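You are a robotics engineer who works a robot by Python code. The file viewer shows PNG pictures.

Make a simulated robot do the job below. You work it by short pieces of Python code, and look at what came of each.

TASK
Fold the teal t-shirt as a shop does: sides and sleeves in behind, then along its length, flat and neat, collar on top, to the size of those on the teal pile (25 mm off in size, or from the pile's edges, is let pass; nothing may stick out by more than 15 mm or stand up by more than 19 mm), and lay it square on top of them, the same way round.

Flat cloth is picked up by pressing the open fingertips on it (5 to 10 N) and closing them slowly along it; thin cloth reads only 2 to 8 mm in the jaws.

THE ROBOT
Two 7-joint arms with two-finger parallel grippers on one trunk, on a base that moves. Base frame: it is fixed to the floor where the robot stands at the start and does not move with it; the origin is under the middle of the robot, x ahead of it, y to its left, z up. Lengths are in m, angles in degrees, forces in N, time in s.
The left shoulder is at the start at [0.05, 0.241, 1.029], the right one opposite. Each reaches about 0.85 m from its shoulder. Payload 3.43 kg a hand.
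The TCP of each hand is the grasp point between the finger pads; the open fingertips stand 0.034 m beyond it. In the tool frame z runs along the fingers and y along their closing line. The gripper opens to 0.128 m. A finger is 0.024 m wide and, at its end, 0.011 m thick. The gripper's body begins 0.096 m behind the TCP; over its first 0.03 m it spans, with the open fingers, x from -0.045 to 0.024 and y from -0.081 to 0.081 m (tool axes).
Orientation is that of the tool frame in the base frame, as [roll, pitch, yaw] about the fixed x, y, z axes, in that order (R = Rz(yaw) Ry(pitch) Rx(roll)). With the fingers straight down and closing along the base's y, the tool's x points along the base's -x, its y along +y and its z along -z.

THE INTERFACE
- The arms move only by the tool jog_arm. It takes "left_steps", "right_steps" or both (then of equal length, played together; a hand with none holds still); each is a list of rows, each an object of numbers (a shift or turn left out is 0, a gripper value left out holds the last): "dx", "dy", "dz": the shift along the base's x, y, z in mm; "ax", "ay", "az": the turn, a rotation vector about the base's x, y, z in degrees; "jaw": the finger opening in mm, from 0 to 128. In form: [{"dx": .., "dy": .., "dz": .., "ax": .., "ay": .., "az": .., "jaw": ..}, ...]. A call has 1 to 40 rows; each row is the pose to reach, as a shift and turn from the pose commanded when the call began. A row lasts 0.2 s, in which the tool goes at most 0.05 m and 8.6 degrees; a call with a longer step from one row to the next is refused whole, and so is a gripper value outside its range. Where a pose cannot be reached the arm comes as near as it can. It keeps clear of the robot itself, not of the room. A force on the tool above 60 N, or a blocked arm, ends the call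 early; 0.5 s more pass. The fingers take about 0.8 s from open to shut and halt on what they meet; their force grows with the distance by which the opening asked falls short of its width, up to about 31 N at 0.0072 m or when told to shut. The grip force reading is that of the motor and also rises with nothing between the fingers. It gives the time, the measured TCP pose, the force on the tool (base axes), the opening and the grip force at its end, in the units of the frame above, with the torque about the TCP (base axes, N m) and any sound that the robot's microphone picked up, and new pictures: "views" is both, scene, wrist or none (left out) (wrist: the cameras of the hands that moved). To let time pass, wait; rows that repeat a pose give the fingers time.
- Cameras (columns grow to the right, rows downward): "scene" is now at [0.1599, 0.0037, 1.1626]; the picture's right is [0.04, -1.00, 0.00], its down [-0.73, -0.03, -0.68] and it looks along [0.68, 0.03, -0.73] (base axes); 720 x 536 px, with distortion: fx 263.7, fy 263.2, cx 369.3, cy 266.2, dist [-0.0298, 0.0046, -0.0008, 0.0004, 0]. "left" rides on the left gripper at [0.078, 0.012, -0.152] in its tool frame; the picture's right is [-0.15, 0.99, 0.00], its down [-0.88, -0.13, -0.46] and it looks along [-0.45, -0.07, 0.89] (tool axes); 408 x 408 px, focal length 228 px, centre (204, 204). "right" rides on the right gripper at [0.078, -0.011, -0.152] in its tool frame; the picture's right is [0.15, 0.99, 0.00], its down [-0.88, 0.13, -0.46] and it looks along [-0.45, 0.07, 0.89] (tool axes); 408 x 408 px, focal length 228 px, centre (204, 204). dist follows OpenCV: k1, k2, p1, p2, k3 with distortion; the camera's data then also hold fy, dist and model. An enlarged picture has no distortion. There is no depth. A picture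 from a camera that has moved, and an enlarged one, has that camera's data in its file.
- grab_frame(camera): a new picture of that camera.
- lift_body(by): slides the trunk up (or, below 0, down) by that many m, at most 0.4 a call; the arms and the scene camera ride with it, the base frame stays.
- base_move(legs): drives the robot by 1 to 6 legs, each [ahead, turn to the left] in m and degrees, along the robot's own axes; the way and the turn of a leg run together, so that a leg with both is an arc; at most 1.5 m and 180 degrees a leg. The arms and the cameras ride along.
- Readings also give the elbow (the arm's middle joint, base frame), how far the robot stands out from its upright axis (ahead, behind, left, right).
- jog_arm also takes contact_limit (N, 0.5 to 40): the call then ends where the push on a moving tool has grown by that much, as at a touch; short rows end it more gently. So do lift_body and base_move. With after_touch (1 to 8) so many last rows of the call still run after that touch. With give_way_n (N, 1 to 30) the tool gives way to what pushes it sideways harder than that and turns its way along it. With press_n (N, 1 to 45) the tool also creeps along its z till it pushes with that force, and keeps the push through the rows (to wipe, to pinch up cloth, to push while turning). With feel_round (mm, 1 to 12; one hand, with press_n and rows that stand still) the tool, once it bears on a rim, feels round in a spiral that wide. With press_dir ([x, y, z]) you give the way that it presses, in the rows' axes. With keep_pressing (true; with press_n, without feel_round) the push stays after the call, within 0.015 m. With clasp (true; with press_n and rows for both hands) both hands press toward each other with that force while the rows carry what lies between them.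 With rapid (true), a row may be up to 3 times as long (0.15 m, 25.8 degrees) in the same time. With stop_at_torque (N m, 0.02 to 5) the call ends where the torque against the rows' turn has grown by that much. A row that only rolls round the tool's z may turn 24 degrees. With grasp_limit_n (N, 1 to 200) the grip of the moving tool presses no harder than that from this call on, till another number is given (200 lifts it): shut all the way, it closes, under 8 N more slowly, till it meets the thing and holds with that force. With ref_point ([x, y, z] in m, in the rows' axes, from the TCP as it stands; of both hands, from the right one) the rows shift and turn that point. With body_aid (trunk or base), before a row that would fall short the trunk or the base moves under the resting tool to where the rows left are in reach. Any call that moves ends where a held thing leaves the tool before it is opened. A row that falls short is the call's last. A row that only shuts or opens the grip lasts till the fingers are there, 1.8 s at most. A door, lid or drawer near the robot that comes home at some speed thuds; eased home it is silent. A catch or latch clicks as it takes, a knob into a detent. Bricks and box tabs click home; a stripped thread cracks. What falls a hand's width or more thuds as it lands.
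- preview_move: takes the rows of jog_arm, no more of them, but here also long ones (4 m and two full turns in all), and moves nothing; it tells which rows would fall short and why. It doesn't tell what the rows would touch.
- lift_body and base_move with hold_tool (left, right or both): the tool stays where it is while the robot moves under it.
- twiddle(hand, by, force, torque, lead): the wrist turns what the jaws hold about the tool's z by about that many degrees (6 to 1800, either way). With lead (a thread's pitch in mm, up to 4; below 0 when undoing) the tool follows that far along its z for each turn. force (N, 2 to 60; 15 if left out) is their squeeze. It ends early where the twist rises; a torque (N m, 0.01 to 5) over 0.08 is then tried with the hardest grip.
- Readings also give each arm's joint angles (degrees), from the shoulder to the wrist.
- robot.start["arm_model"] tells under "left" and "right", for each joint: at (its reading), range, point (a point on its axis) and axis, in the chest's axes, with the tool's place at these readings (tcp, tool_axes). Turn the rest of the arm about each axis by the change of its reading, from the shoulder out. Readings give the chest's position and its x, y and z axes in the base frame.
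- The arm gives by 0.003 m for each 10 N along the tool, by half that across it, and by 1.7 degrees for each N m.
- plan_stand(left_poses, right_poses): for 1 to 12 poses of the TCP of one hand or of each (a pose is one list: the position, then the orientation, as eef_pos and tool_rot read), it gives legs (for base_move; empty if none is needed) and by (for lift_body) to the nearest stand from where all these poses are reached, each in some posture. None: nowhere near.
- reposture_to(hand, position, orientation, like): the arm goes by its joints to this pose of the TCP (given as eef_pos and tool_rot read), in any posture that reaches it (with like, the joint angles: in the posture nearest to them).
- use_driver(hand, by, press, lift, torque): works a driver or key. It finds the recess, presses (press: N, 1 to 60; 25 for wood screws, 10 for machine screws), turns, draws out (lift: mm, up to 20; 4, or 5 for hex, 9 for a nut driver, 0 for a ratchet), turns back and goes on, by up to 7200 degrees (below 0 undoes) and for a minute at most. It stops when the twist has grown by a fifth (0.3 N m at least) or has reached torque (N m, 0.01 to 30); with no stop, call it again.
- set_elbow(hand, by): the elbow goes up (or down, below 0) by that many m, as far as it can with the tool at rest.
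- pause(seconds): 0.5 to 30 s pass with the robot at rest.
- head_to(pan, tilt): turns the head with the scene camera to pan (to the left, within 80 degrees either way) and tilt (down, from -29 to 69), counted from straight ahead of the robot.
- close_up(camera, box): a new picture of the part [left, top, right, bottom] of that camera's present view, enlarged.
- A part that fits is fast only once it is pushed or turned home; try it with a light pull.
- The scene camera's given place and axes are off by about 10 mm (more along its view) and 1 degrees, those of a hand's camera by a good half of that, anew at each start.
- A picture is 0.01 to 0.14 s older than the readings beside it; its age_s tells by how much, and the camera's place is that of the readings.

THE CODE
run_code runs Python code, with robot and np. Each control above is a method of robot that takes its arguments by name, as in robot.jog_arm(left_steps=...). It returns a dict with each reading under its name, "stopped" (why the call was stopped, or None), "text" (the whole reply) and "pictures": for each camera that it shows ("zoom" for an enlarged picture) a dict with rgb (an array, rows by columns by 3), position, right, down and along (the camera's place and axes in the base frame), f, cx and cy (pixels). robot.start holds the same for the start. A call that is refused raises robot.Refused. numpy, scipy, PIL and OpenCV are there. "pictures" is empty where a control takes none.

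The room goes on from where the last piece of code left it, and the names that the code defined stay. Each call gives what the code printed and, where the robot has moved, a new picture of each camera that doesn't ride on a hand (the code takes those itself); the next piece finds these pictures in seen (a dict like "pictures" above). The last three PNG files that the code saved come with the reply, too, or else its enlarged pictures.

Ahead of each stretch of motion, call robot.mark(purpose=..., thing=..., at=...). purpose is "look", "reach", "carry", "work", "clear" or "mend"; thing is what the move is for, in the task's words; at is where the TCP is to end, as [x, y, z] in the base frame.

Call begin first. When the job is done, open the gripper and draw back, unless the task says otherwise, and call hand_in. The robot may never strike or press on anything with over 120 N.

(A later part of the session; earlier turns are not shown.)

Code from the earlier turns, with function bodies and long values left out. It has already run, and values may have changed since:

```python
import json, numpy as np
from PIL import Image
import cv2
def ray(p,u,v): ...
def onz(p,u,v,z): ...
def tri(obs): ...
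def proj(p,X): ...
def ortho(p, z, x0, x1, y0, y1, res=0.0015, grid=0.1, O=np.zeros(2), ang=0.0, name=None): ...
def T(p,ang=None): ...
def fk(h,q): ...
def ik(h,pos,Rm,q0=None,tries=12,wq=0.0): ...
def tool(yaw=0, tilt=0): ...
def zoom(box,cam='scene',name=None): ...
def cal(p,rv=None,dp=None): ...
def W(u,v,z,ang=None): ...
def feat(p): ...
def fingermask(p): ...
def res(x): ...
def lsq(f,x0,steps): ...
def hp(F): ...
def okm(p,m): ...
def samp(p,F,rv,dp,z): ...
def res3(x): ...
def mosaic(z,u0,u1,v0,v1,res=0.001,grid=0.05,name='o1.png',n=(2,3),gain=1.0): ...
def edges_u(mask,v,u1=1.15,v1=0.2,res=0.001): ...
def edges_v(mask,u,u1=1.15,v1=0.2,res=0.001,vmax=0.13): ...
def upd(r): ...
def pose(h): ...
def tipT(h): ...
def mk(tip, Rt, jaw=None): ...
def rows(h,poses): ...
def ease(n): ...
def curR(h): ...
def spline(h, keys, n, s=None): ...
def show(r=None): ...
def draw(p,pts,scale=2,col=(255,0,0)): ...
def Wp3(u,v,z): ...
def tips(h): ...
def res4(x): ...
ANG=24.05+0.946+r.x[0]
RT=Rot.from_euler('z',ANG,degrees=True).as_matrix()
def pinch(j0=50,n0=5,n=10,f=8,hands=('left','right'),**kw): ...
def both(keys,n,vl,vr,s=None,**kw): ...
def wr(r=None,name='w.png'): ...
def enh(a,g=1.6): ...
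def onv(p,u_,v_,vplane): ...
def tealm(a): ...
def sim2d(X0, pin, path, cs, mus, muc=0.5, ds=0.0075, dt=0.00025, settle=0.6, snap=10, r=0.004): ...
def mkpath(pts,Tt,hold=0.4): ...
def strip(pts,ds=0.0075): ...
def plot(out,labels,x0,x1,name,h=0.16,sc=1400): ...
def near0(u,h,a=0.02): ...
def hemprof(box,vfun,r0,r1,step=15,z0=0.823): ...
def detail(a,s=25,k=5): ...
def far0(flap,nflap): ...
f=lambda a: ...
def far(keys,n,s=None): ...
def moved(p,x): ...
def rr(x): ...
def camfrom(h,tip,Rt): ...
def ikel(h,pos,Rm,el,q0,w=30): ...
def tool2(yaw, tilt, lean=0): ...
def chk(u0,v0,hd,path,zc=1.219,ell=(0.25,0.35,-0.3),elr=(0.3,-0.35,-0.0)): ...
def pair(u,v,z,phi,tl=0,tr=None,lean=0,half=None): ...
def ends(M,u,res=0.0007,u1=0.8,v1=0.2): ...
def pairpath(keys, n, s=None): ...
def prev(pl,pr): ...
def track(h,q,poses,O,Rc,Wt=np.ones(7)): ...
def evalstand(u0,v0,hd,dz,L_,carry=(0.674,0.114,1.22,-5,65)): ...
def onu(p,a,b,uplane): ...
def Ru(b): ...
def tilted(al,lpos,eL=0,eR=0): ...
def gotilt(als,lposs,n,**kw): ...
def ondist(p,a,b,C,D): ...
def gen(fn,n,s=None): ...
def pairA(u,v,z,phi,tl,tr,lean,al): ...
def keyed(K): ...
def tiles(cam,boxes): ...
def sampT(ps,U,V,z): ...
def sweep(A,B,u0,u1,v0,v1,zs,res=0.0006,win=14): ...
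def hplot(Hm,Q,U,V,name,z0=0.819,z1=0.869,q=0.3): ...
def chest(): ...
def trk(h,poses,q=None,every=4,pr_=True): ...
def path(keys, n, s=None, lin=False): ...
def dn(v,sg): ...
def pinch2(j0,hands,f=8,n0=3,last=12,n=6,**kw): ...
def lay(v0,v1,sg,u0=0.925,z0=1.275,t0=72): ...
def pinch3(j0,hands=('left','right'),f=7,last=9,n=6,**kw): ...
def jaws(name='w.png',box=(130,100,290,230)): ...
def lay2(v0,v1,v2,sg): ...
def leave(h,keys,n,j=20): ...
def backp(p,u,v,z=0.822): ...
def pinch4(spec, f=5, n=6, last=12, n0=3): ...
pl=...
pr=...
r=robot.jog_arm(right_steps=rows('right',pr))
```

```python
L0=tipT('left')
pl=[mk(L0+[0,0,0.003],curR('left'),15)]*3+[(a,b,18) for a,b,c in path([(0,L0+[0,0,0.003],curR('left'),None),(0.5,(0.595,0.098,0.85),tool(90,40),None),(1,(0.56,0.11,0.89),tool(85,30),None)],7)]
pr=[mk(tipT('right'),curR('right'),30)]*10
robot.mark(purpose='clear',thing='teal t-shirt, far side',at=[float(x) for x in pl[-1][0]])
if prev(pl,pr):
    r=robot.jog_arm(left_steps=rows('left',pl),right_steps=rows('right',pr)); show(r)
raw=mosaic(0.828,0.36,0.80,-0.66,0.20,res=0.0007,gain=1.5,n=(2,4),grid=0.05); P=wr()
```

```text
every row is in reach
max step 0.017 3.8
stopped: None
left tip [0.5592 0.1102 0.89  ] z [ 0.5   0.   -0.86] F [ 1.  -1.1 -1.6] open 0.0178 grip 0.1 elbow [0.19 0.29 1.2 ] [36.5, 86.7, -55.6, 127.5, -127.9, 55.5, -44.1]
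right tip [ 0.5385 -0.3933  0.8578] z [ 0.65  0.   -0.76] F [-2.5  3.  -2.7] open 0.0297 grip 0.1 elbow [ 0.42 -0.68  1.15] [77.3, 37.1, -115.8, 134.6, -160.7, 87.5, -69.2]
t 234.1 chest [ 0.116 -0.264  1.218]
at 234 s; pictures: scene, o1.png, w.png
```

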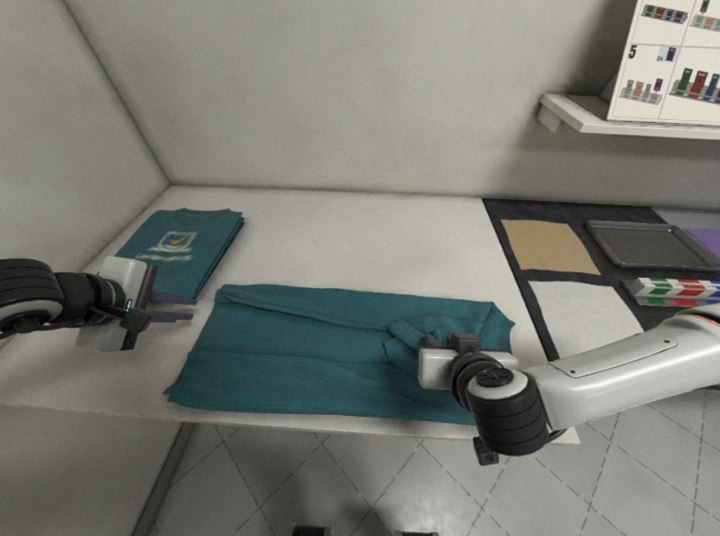

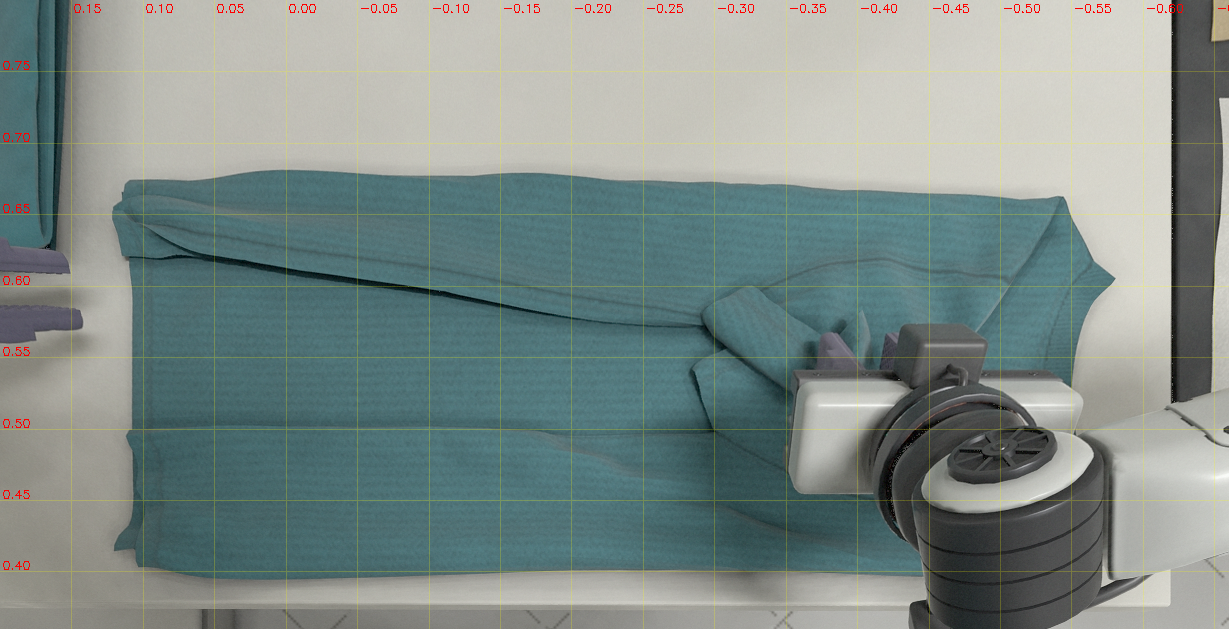

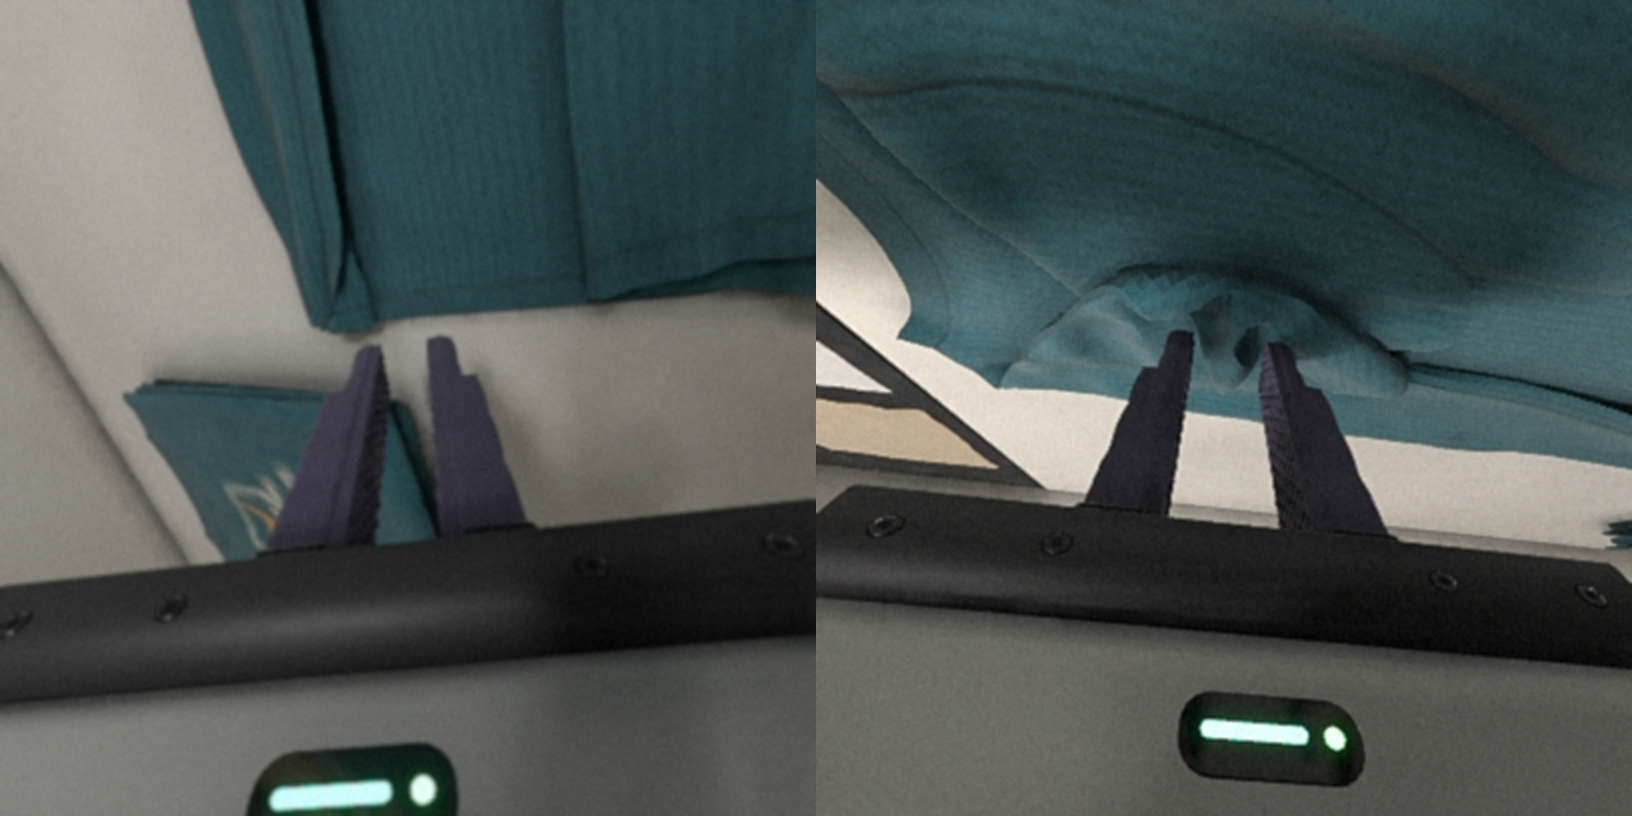

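```python
z1=cal(zoom([195,270,285,335],name='z1.png'))
zl=zoom([110,60,230,180],cam='left',name='z2.png')
zr=zoom([110,100,310,230],cam='right',name='z3.png')
```

```text
at 234 s; pictures: z1.png, z2.png, z3.png
```

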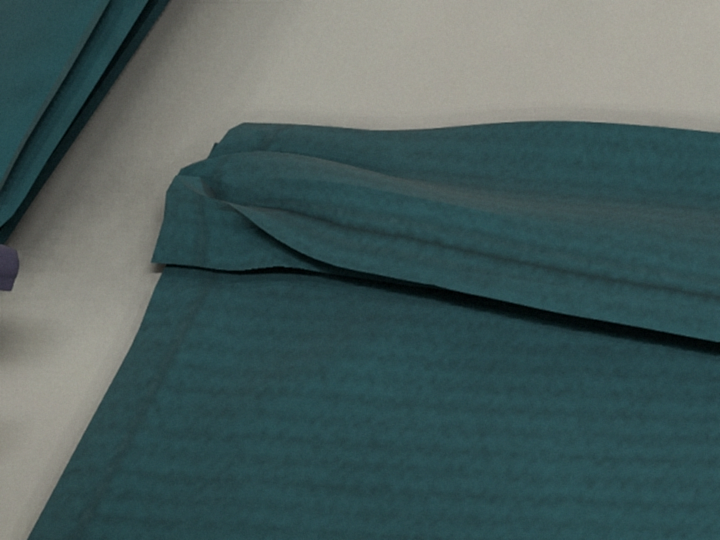

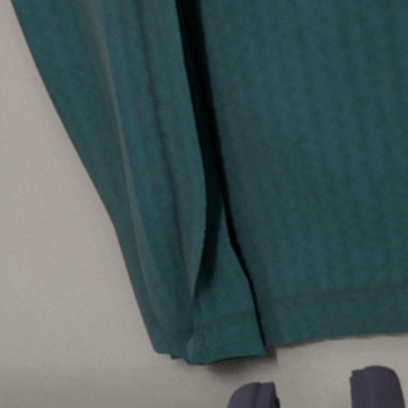

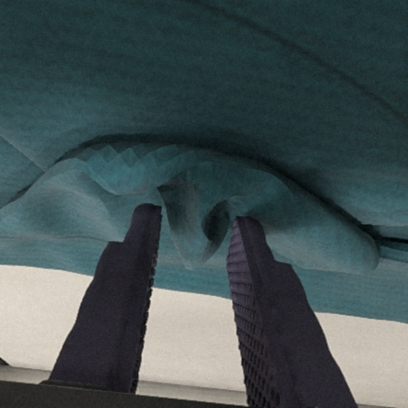

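```python
pr=spline('right',[(0.4,(0.552,-0.39,0.888),tool(0,32),44),(1,(0.615,-0.37,0.885),tool(0,8),62)],8)
print(robot.preview_move(right_steps=rows('right',pr))['text'])
robot.mark(purpose='mend',thing='teal t-shirt, far sleeve',at=[float(x) for x in pr[-1][0]])
r=robot.jog_arm(right_steps=rows('right',pr)); show(r)
z1=cal(zoom([365,290,505,395],name='z1.png'))
zr=zoom([70,0,330,200],cam='right',name='z2.png')
raw=mosaic(0.835,0.42,0.70,-0.58,-0.22,res=0.0004,gain=1.5,n=(2,3),grid=0.02)
```

```text
every row is in reach
stopped: None
left tip [0.5592 0.1102 0.8896] z [ 0.5   0.   -0.86] F [ 0.7 -0.8 -1.8] open 0.0178 grip 0.1 elbow [0.19 0.29 1.2 ] [36.5, 86.7, -55.7, 127.5, -127.9, 55.5, -44.0]
right tip [ 0.6142 -0.3702  0.885 ] z [ 0.13 -0.01 -0.99] F [-0.5  3.   0.6] open 0.0648 grip 0.0 elbow [ 0.45 -0.64  1.2 ] [87.6, 29.0, -98.6, 96.3, -100.6, 78.0, -110.5]
t 236.6 chest [ 0.116 -0.264  1.218]
at 237 s; pictures: scene, z1.png, z2.png, o1.png
```

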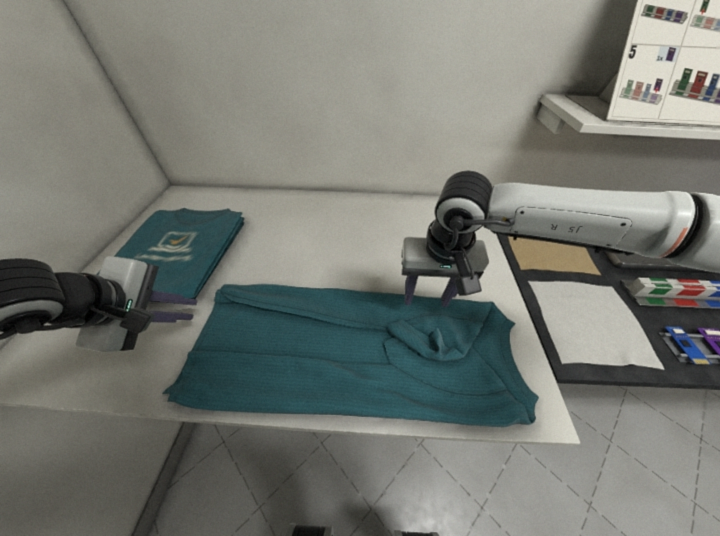

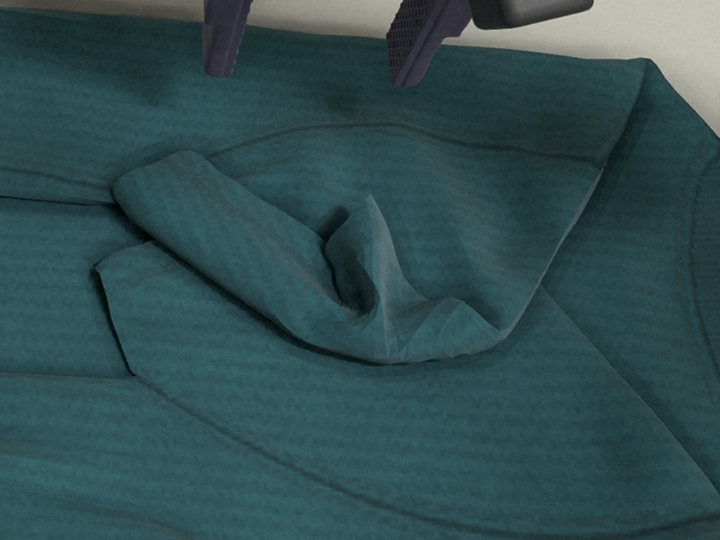

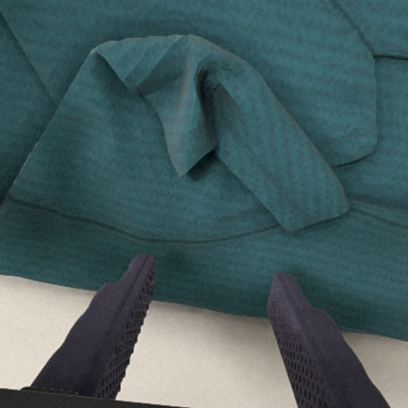

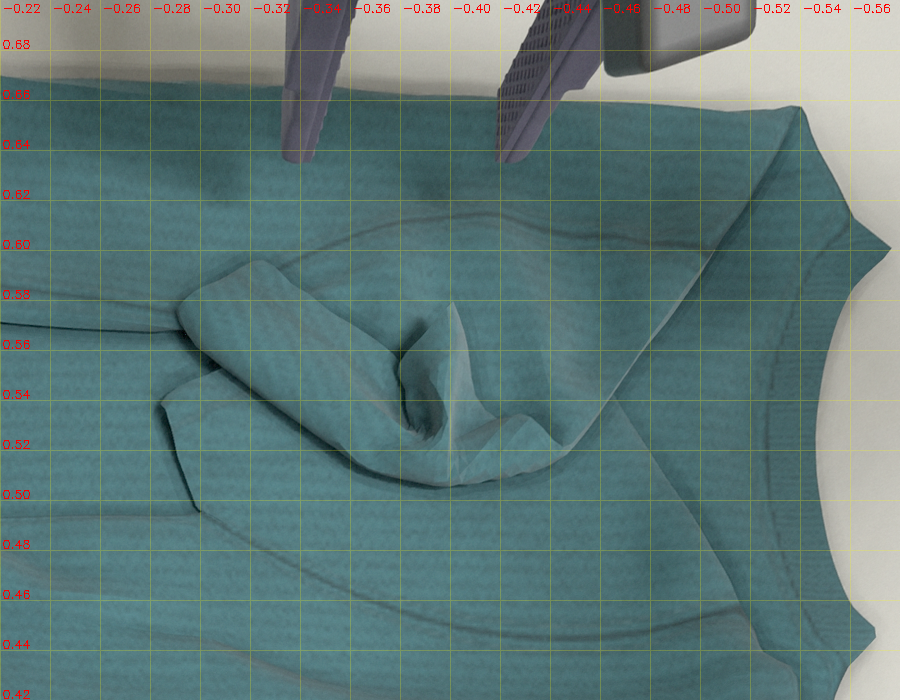

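```python
for nm,a,b in [('tip',(370,193),(181,178)),('corner',(190,150),(291,232)),('corner2',(112,187),(349,208)),('wing',(457,298),(135,92)),('1st armpit',(133,375),(375,56))]:
    X,e=tri([(z1,a[0],a[1]),(zr,b[0],b[1])]); print(nm,T(X).round(3),e)
A=tiles('scene',[[370,290,450,350],[430,290,510,350],[370,340,450,400],[440,340,520,400],[370,375,450,435],[440,375,520,435]])
B=tiles('right',[[a,b,a+100,b+100] for a in (20,110,200,290) for b in (0,90)])
Hm,Q,U,V=sweep(A,B,0.42,0.68,-0.54,-0.22,np.arange(0.815,0.872,0.001),res=0.0005,win=12)
hplot(Hm,Q,U,V,'h.png'); print(Hm.shape)
```

```text
tip [ 0.561 -0.393  0.867] [0.0015, 0.0015]
corner [ 0.588 -0.324  0.845] [0.0017, 0.0017]
corner2 [ 0.571 -0.292  0.84 ] [0.0026, 0.0026]
wing [ 0.526 -0.423  0.852] [0.0013, 0.0013]
1st armpit [ 0.496 -0.302  0.829] [0.0027, 0.0027]
(521, 641)
at 237 s; pictures: h.png
```

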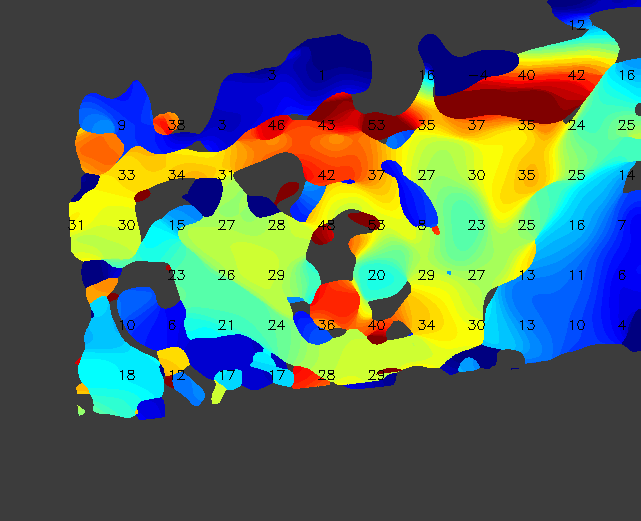

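```python
pr=spline('right',[(0.22,(0.616,-0.36,0.840),tool(0,5),59),(0.32,(0.595,-0.359,0.837),tool(0,4),61),(0.6,(0.535,-0.352,0.837),tool(0,2),76),(0.82,(0.478,-0.348,0.839),tool(0,0),86),(1,(0.455,-0.347,0.885),tool(0,0),86)],20)
print(robot.preview_move(right_steps=rows('right',pr))['text'])
r=robot.jog_arm(right_steps=rows('right',pr)); show(r)
z1=cal(zoom([365,290,505,395],name='z1.png')); P=wr()
```

```text
every row is in reach
stopped: None
left tip [0.5592 0.1102 0.8896] z [ 0.5   0.   -0.86] F [ 0.5 -1.  -1.5] open 0.0178 grip 0.0 elbow [0.19 0.29 1.2 ] [36.5, 86.7, -55.7, 127.5, -127.9, 55.4, -44.0]
right tip [ 0.455  -0.3474  0.8848] z [ 0.  0. -1.] F [-0.2  1.3 -0.5] open 0.0861 grip 0.1 elbow [ 0.44 -0.65  1.2 ] [86.4, 30.9, -99.1, 121.6, -98.6, 82.4, -88.2]
t 241.1 chest [ 0.116 -0.264  1.218]
at 241 s; pictures: scene, z1.png, w.png
```

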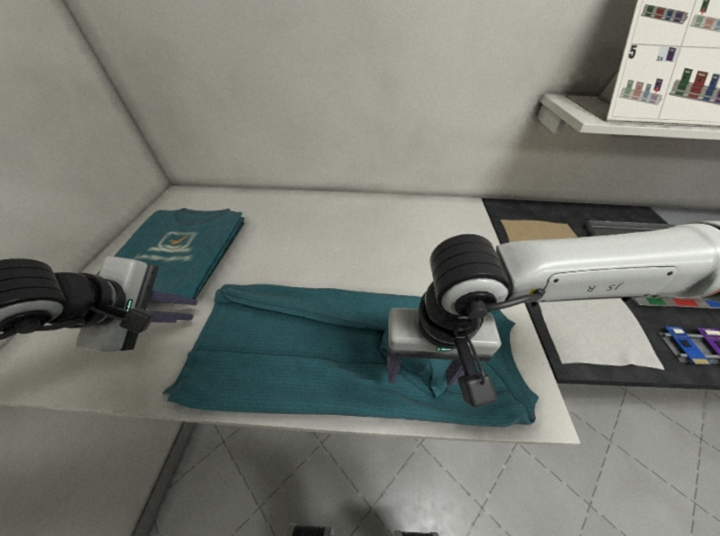

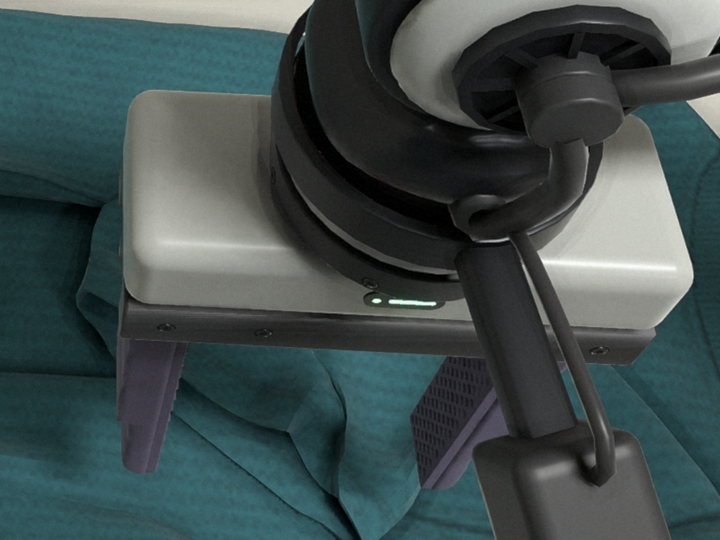

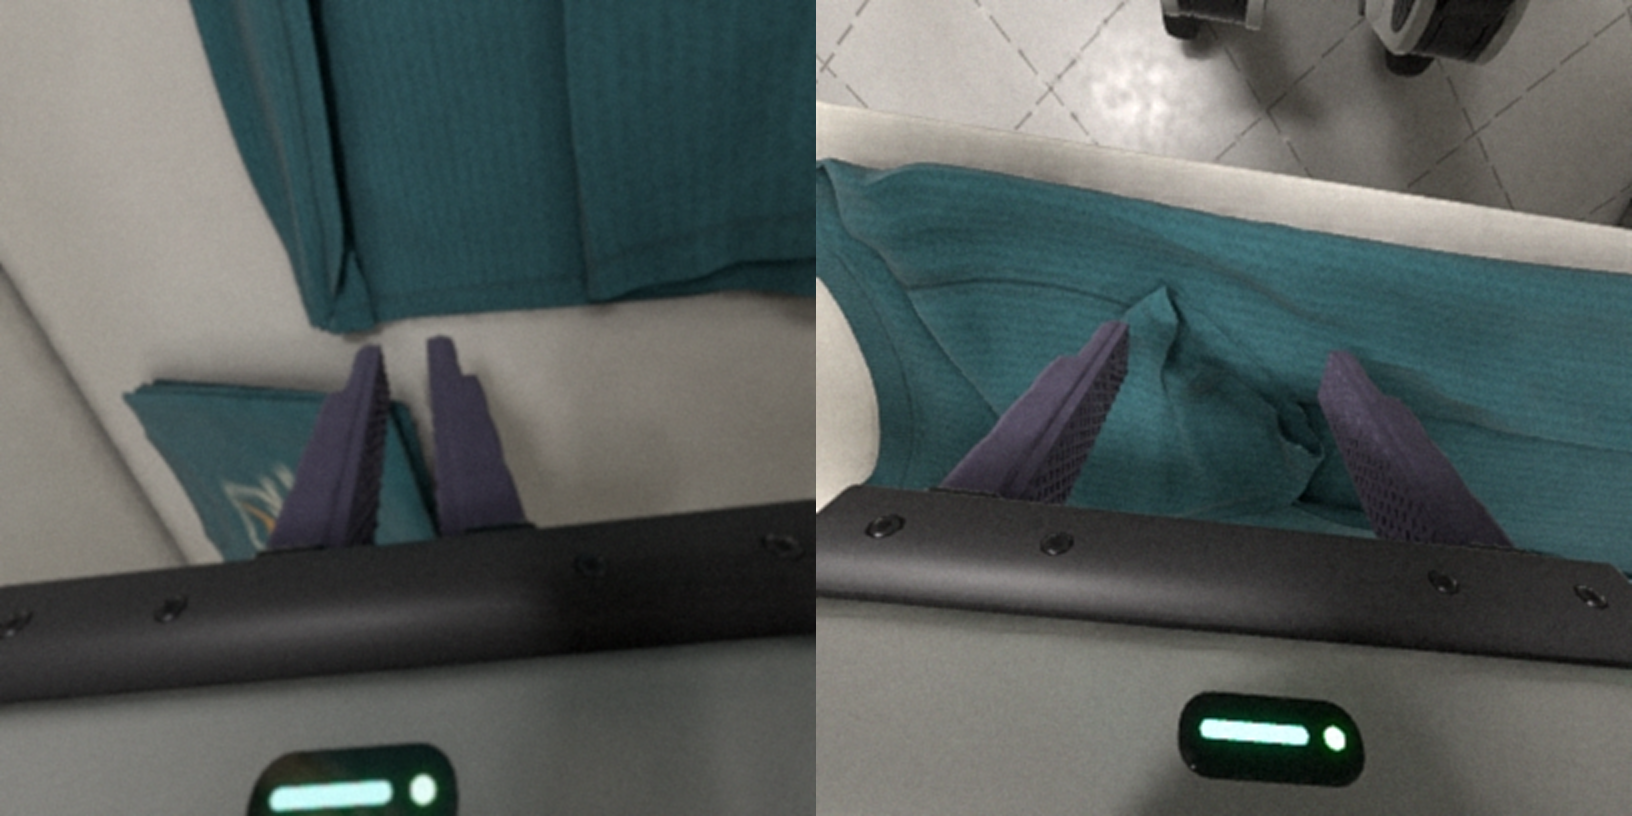

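```python
zr=zoom([110,120,280,270],cam='right',name='z2.png')
z1=cal(zoom([375,345,465,410],name='z1.png'))
im=ortho(P['right'],0.832,0.38,0.66,-0.56,-0.16,res=0.0005,grid=0.05,ang=ANG); Image.fromarray(im).save('o1.png')
```

```text
at 241 s; pictures: z2.png, z1.png, o1.png
```

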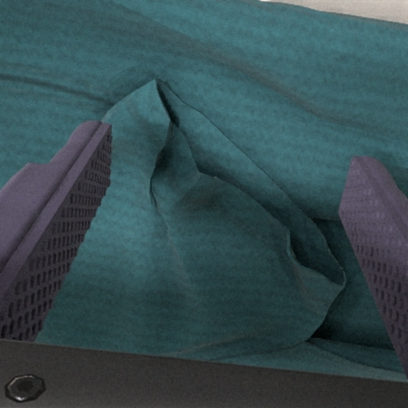

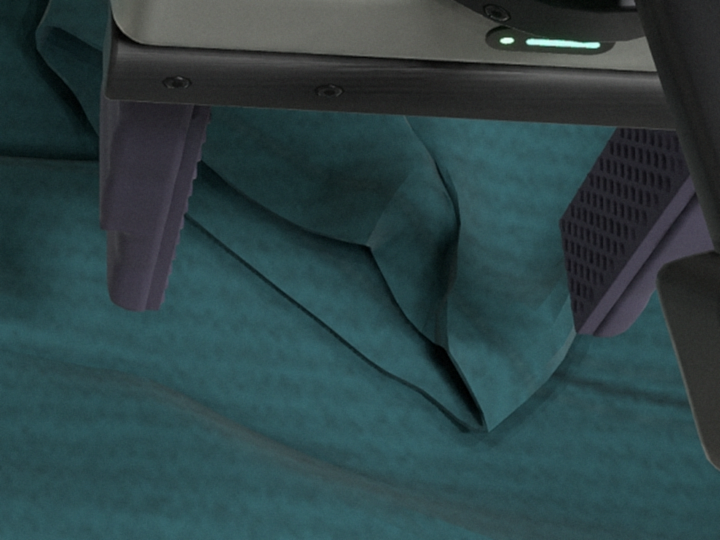

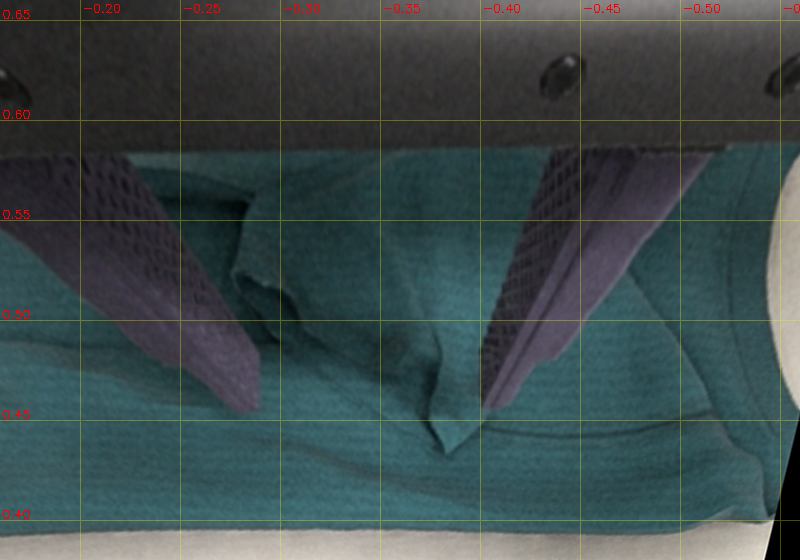

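```python
z1=cal(zoom([195,270,285,335])); zl=zoom([110,60,230,180],cam='left')
for nm,a,b in [('front corner',(152,263),(266,354)),('top corner',(172,182),(192,364)),('pinch',(228,203),(196,296)),('fold end',(240,124),(155,350))]:
    X,e=tri([(z1,a[0],a[1]),(zl,b[0],b[1])]); print(nm,T(X).round(3),e)
zz=zoom([140,125,210,185],cam='left',name='z2.png'); zs=zoom([205,278,250,312],name='z1.png')
```

```text
front corner [0.617 0.11  0.832] [0.001, 0.001]
top corner [0.636 0.106 0.848] [0.0002, 0.0002]
pinch [0.625 0.084 0.85 ] [0.0024, 0.0024]
fold end [0.67  0.107 0.831] [0.0012, 0.0012]
at 241 s; pictures: z2.png, z1.png
```

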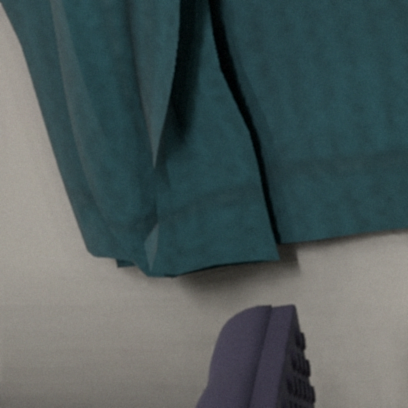

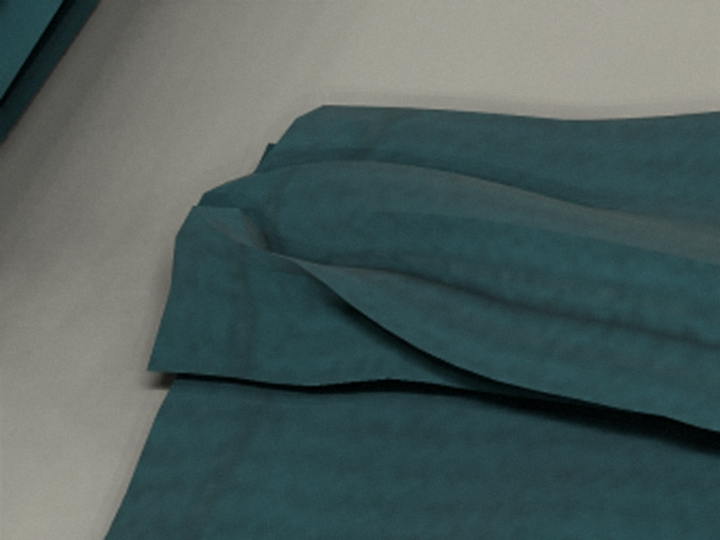

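```python
pl=spline('left',[(0.6,(0.652,0.097,0.875),tool(90,4),6),(1,(0.6555,0.095,0.827),tool(90,0),5)],9)
print(robot.preview_move(left_steps=rows('left',pl))['text'])
robot.mark(purpose='mend',thing='teal t-shirt, far hem corner',at=[float(x) for x in pl[-1][0]])
r=robot.jog_arm(left_steps=rows('left',pl)); show(r)
def spread(spec,f=5,n=7,n0=2):
    kw={}
    for h,(j0,j1,sh) in spec.items():
        sh=RT@np.array(sh,float)*1000; rw=[dict(jaw=float(j0))]*n0
        ks=list(np.linspace(0,1,n+1)[1:])+[1,1]
        for i,k in enumerate(ks):
            km=ks[i-1] if i else 0.   # the jaws follow about a row later than the arm
            rw.append(dict(jaw=float(j0+(j1-j0)*k),dx=float(sh[0]*km),dy=float(sh[1]*km)))
        kw[h+'_steps']=rw
    r=robot.jog_arm(**kw,press_n=f,press_dir=[0,0,-1]); show(r); return r
r=spread({'left':(5,75,(-0.035,0,0))},f=4)
pl=spline('left',[(0.5,(0.62,0.10,0.86),tool(90,0),70),(1,(0.61,0.125,0.89),tool(80,0),60)],5)
r=robot.jog_arm(left_steps=rows('left',pl)); show(r)
z1=cal(zoom([195,270,285,335],name='z1.png')); zl=zoom([110,40,270,190],cam='left',name='z2.png')
```

```text
every row is in reach
stopped: None
left tip [0.6558 0.0948 0.8273] z [-0.   -0.01 -1.  ] F [ 1.1  1.7 -1.1] open 0.0 grip 1.7 elbow [0.37 0.18 1.1 ] [58.2, 43.9, -58.1, 70.8, -113.4, 90.4, -70.1]
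right tip [ 0.455  -0.3474  0.8846] z [ 0.  0. -1.] F [ 0.3  1.2 -0.6] open 0.0861 grip 0.0 elbow [ 0.45 -0.64  1.2 ] [86.3, 30.9, -99.1, 121.6, -98.6, 82.4, -88.3]
t 243.7 chest [ 0.116 -0.264  1.218]
stopped: None
left tip [0.6218 0.0938 0.8249] z [-0.   -0.01 -1.  ] F [4.8 0.3 3.8] open 0.0752 grip 0.0 elbow [0.34 0.2  1.1 ] [54.3, 49.5, -57.6, 81.1, -112.1, 90.1, -65.6]
right tip [ 0.4549 -0.3476  0.8848] z [ 0.  0. -1.] F [ 0.8  1.6 -1. ] open 0.0861 grip 0.2 elbow [ 0.44 -0.64  1.2 ] [86.3, 30.9, -99.1, 121.6, -98.6, 82.4, -88.3]
t 246.3 chest [ 0.116 -0.264  1.218]
stopped: None
left tip [0.6092 0.1259 0.8869] z [-0.  0. -1.] F [ 2.3 -0.2 -2. ] open 0.0602 grip 0.1 elbow [0.33 0.23 1.13] [58.7, 56.2, -55.6, 86.1, -107.4, 96.2, -76.5]
right tip [ 0.4552 -0.3474  0.8847] z [ 0.  0. -1.] F [ 0.9  2.2 -0.9] open 0.0861 grip 0.1 elbow [ 0.44 -0.64  1.2 ] [86.3, 30.9, -99.1, 121.6, -98.6, 82.4, -88.2]
t 247.9 chest [ 0.117 -0.264  1.218]
at 248 s; pictures: scene, z1.png, z2.png
```

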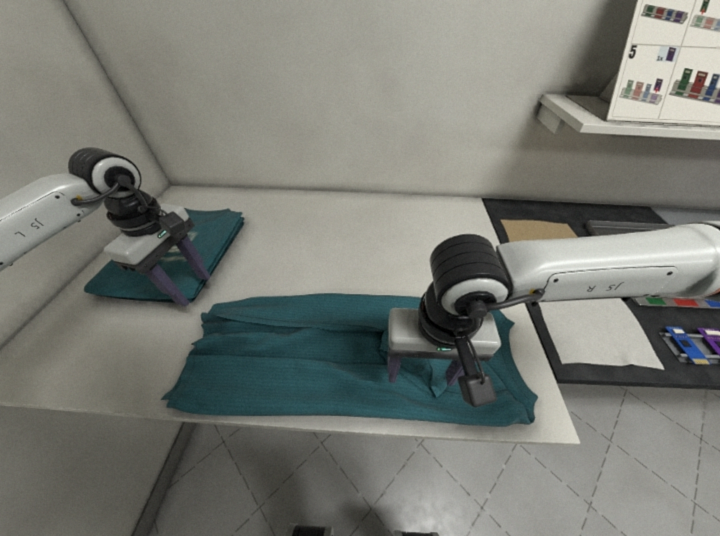

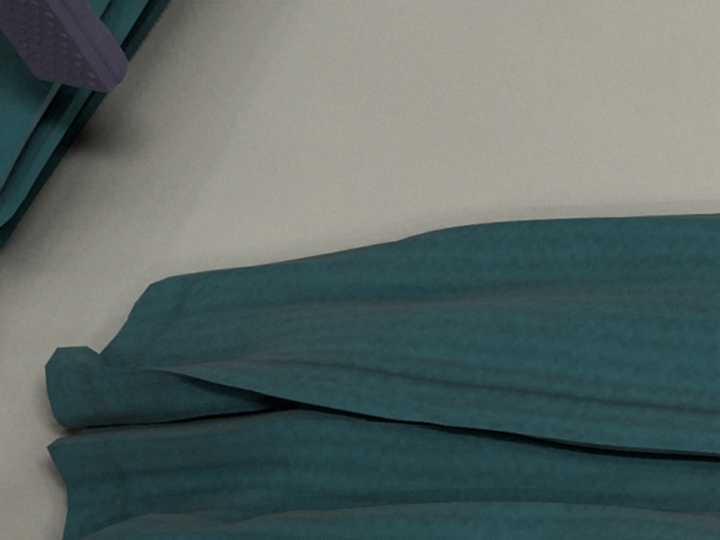

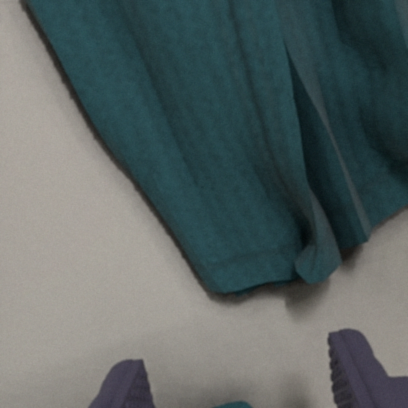

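```python
raw=mosaic(0.828,0.36,0.72,-0.28,0.18,res=0.0004,gain=1.6,n=(2,3),grid=0.02)
z1=cal(zoom([150,285,290,425],name='z1.png')); zl=zoom([90,0,408,230],cam='left',name='z2.png')
```

```text
at 248 s; pictures: o1.png, z1.png, z2.png
```

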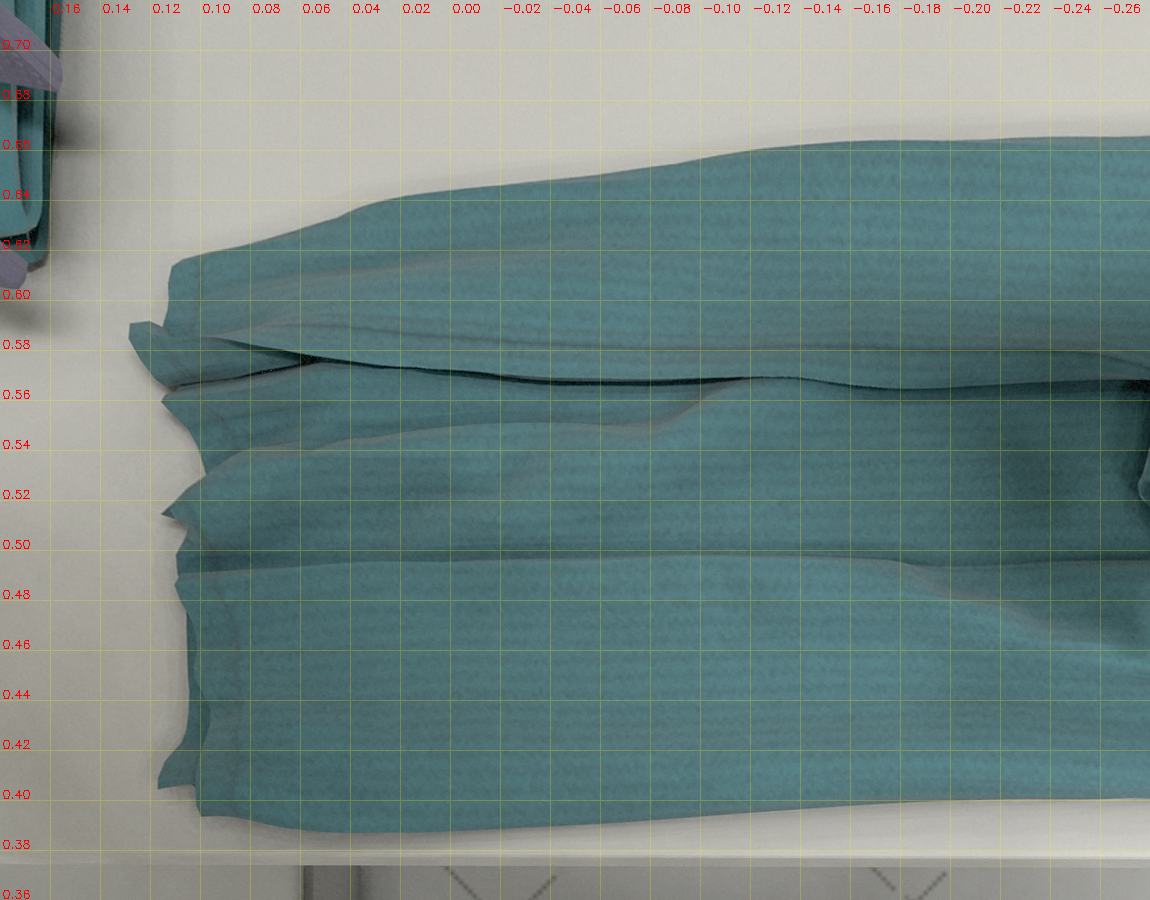

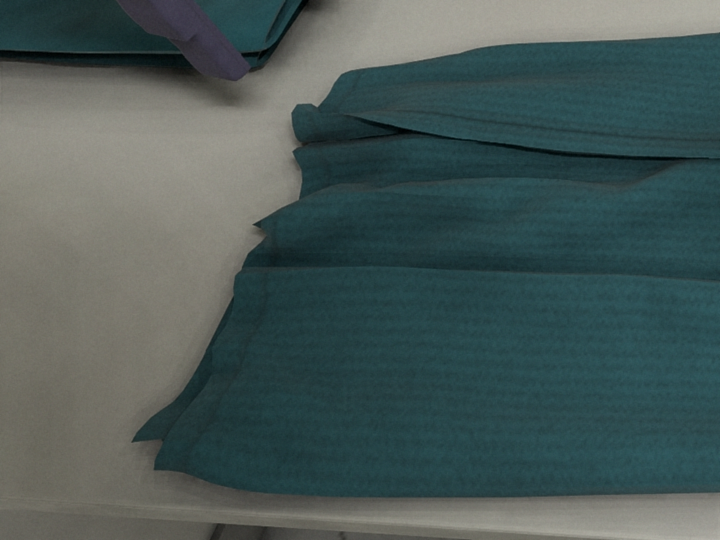

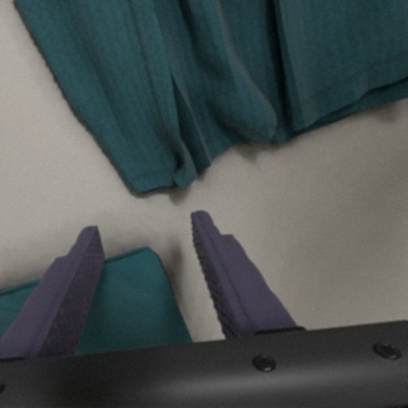

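```python
pl=spline('left',[(0.55,(0.562,0.100,0.858),tool(88,0),0),(1,(0.580,0.097,0.828),tool(90,0),0)],7)
r=robot.jog_arm(left_steps=rows('left',pl)); show(r)
def slide(spec,f=5,n=8,n0=3):
    kw={}
    for h,sh in spec.items():
        sh=RT@np.array(sh,float)*1000
        kw[h+'_steps']=[dict(dx=0.)]*n0+[dict(dx=float(sh[0]*k),dy=float(sh[1]*k)) for k in ease(n)]
    r=robot.jog_arm(**kw,press_n=f,press_dir=[0,0,-1]); show(r); return r
r=slide({'left':(0.060,0.005,0)},f=6)
pl=spline('left',[(0.5,(0.64,0.105,0.86),tool(90,0),10),(1,(0.61,0.13,0.89),tool(75,0),40)],5)
r=robot.jog_arm(left_steps=rows('left',pl)); show(r)
raw=mosaic(0.828,0.36,0.72,-0.28,0.18,res=0.0004,gain=1.6,n=(2,3),grid=0.02)
z1=cal(zoom([150,275,290,425],name='z1.png')); zl=zoom([90,0,408,230],cam='left',name='z2.png')
```

```text
stopped: None
left tip [0.5797 0.0968 0.8283] z [-0.  0. -1.] F [1.5 0.4 1.2] open 0.0 grip 22.8 elbow [0.31 0.23 1.11] [50.4, 56.9, -57.3, 93.0, -110.4, 89.3, -60.4]
right tip [ 0.4549 -0.3474  0.8848] z [ 0.  0. -1.] F [ 0.7  1.8 -0.4] open 0.0861 grip 0.0 elbow [ 0.44 -0.64  1.2 ] [86.3, 30.8, -99.1, 121.6, -98.6, 82.4, -88.2]
t 249.8 chest [ 0.116 -0.264  1.218]
stopped: None
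left tip [0.6392 0.1018 0.8258] z [-0.  0. -1.] F [ 0.2 -0.3  6.9] open 0.0 grip 23.2 elbow [0.35 0.2  1.1 ] [56.6, 47.4, -58.6, 75.5, -112.5, 89.7, -68.6]
right tip [ 0.4545 -0.3476  0.8849] z [ 0.  0. -1.] F [ 0.9  1.6 -0.1] open 0.0861 grip 0.1 elbow [ 0.44 -0.64  1.2 ] [86.3, 30.8, -99.1, 121.6, -98.6, 82.4, -88.2]
t 252.5 chest [ 0.115 -0.265  1.218]
stopped: None
left tip [0.6107 0.1301 0.8865] z [ 0.  0. -1.] F [ 1.  -0.6 -1. ] open 0.0403 grip 0.0 elbow [0.33 0.23 1.13] [59.4, 56.6, -56.7, 85.5, -106.9, 95.4, -82.1]
right tip [ 0.4552 -0.3475  0.8847] z [ 0.  0. -1.] F [ 0.9  1.8 -0.4] open 0.0861 grip 0.1 elbow [ 0.44 -0.65  1.2 ] [86.3, 30.9, -99.1, 121.6, -98.6, 82.4, -88.3]
t 253.9 chest [ 0.117 -0.264  1.218]
at 254 s; pictures: scene, o1.png, z1.png, z2.png
```

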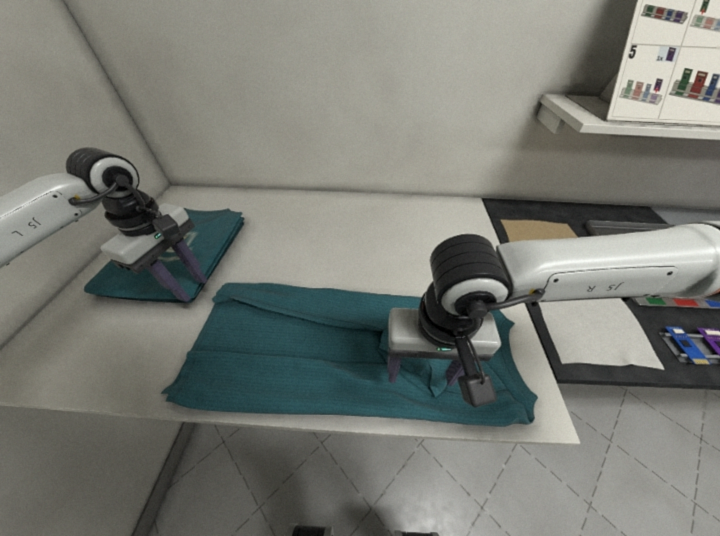

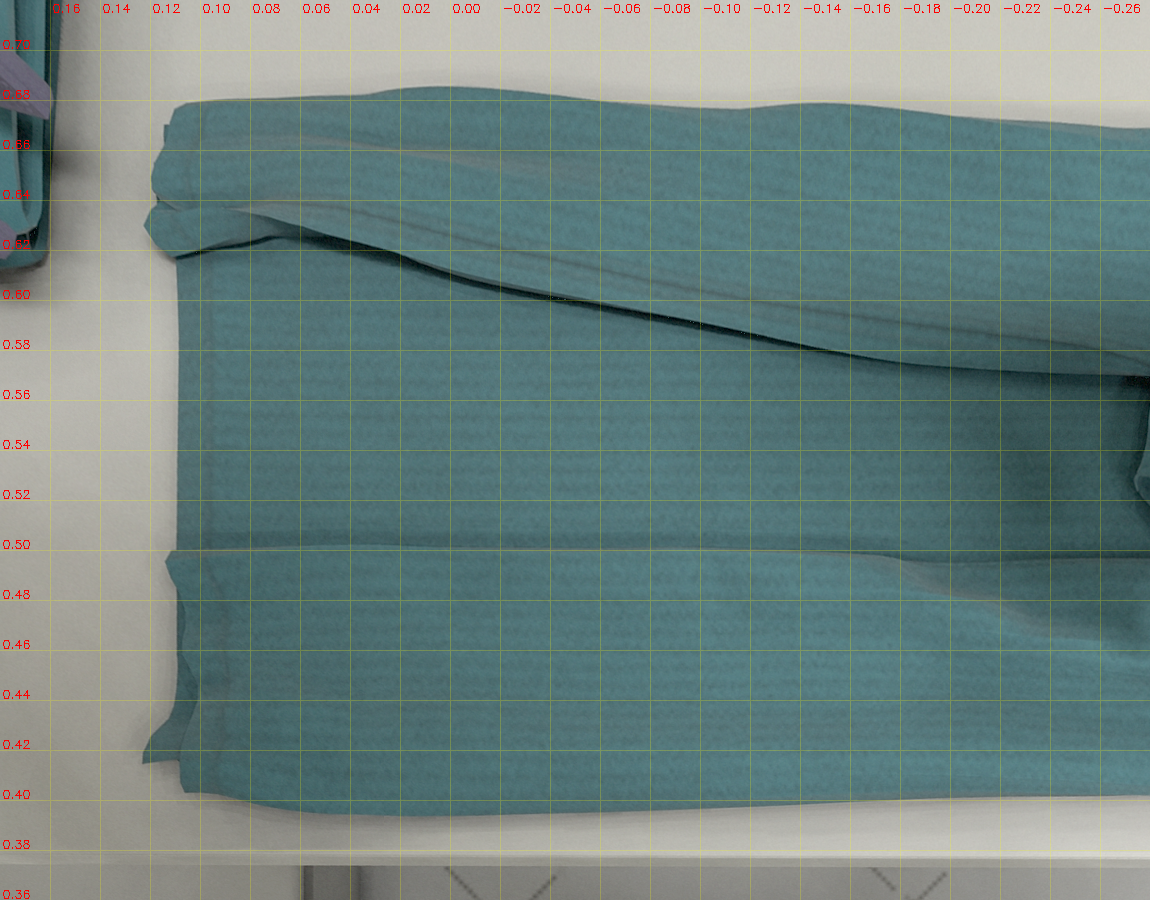

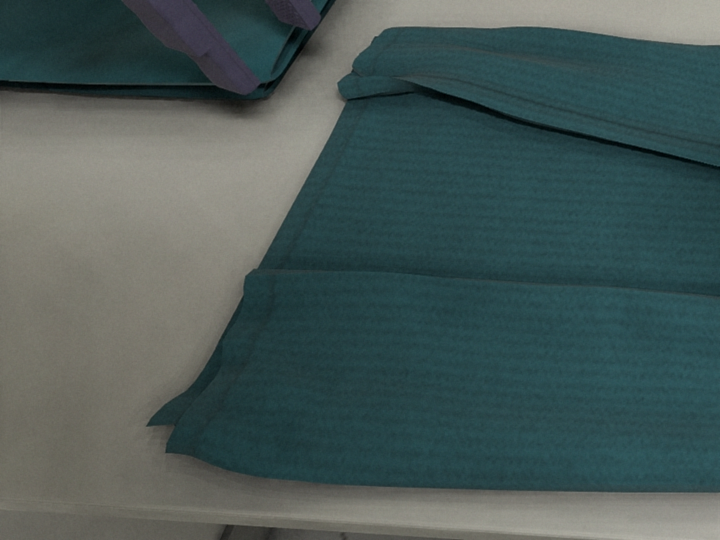

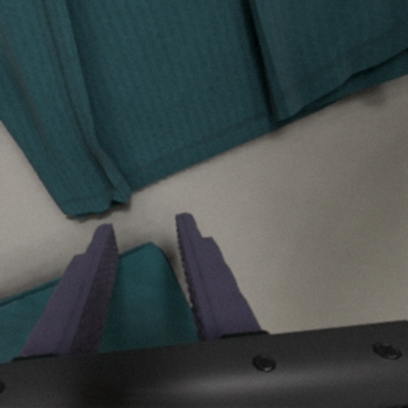

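```python
a1=cal(zoom([205,278,250,312])); b1=zoom([140,130,200,190],cam='left')
a2=cal(zoom([155,372,215,417])); b2=zoom([330,30,408,108],cam='left')
f=lambda p:cv2.resize(np.clip(255*(p['rgb']/255.)**(1/1.6),0,255).astype(np.uint8),None,fx=540/p['rgb'].shape[0],fy=540/p['rgb'].shape[0],interpolation=cv2.INTER_CUBIC)
Image.fromarray(np.hstack([f(a1),f(b1)])).save('z1.png'); Image.fromarray(np.hstack([f(a2),f(b2)])).save('z2.png')
print(a1['rgb'].shape,b1['rgb'].shape,a2['rgb'].shape); P=wr()
```

```text
(540, 720, 3) (408, 408, 3) (540, 720, 3)
at 254 s; pictures: z1.png, z2.png, w.png
```

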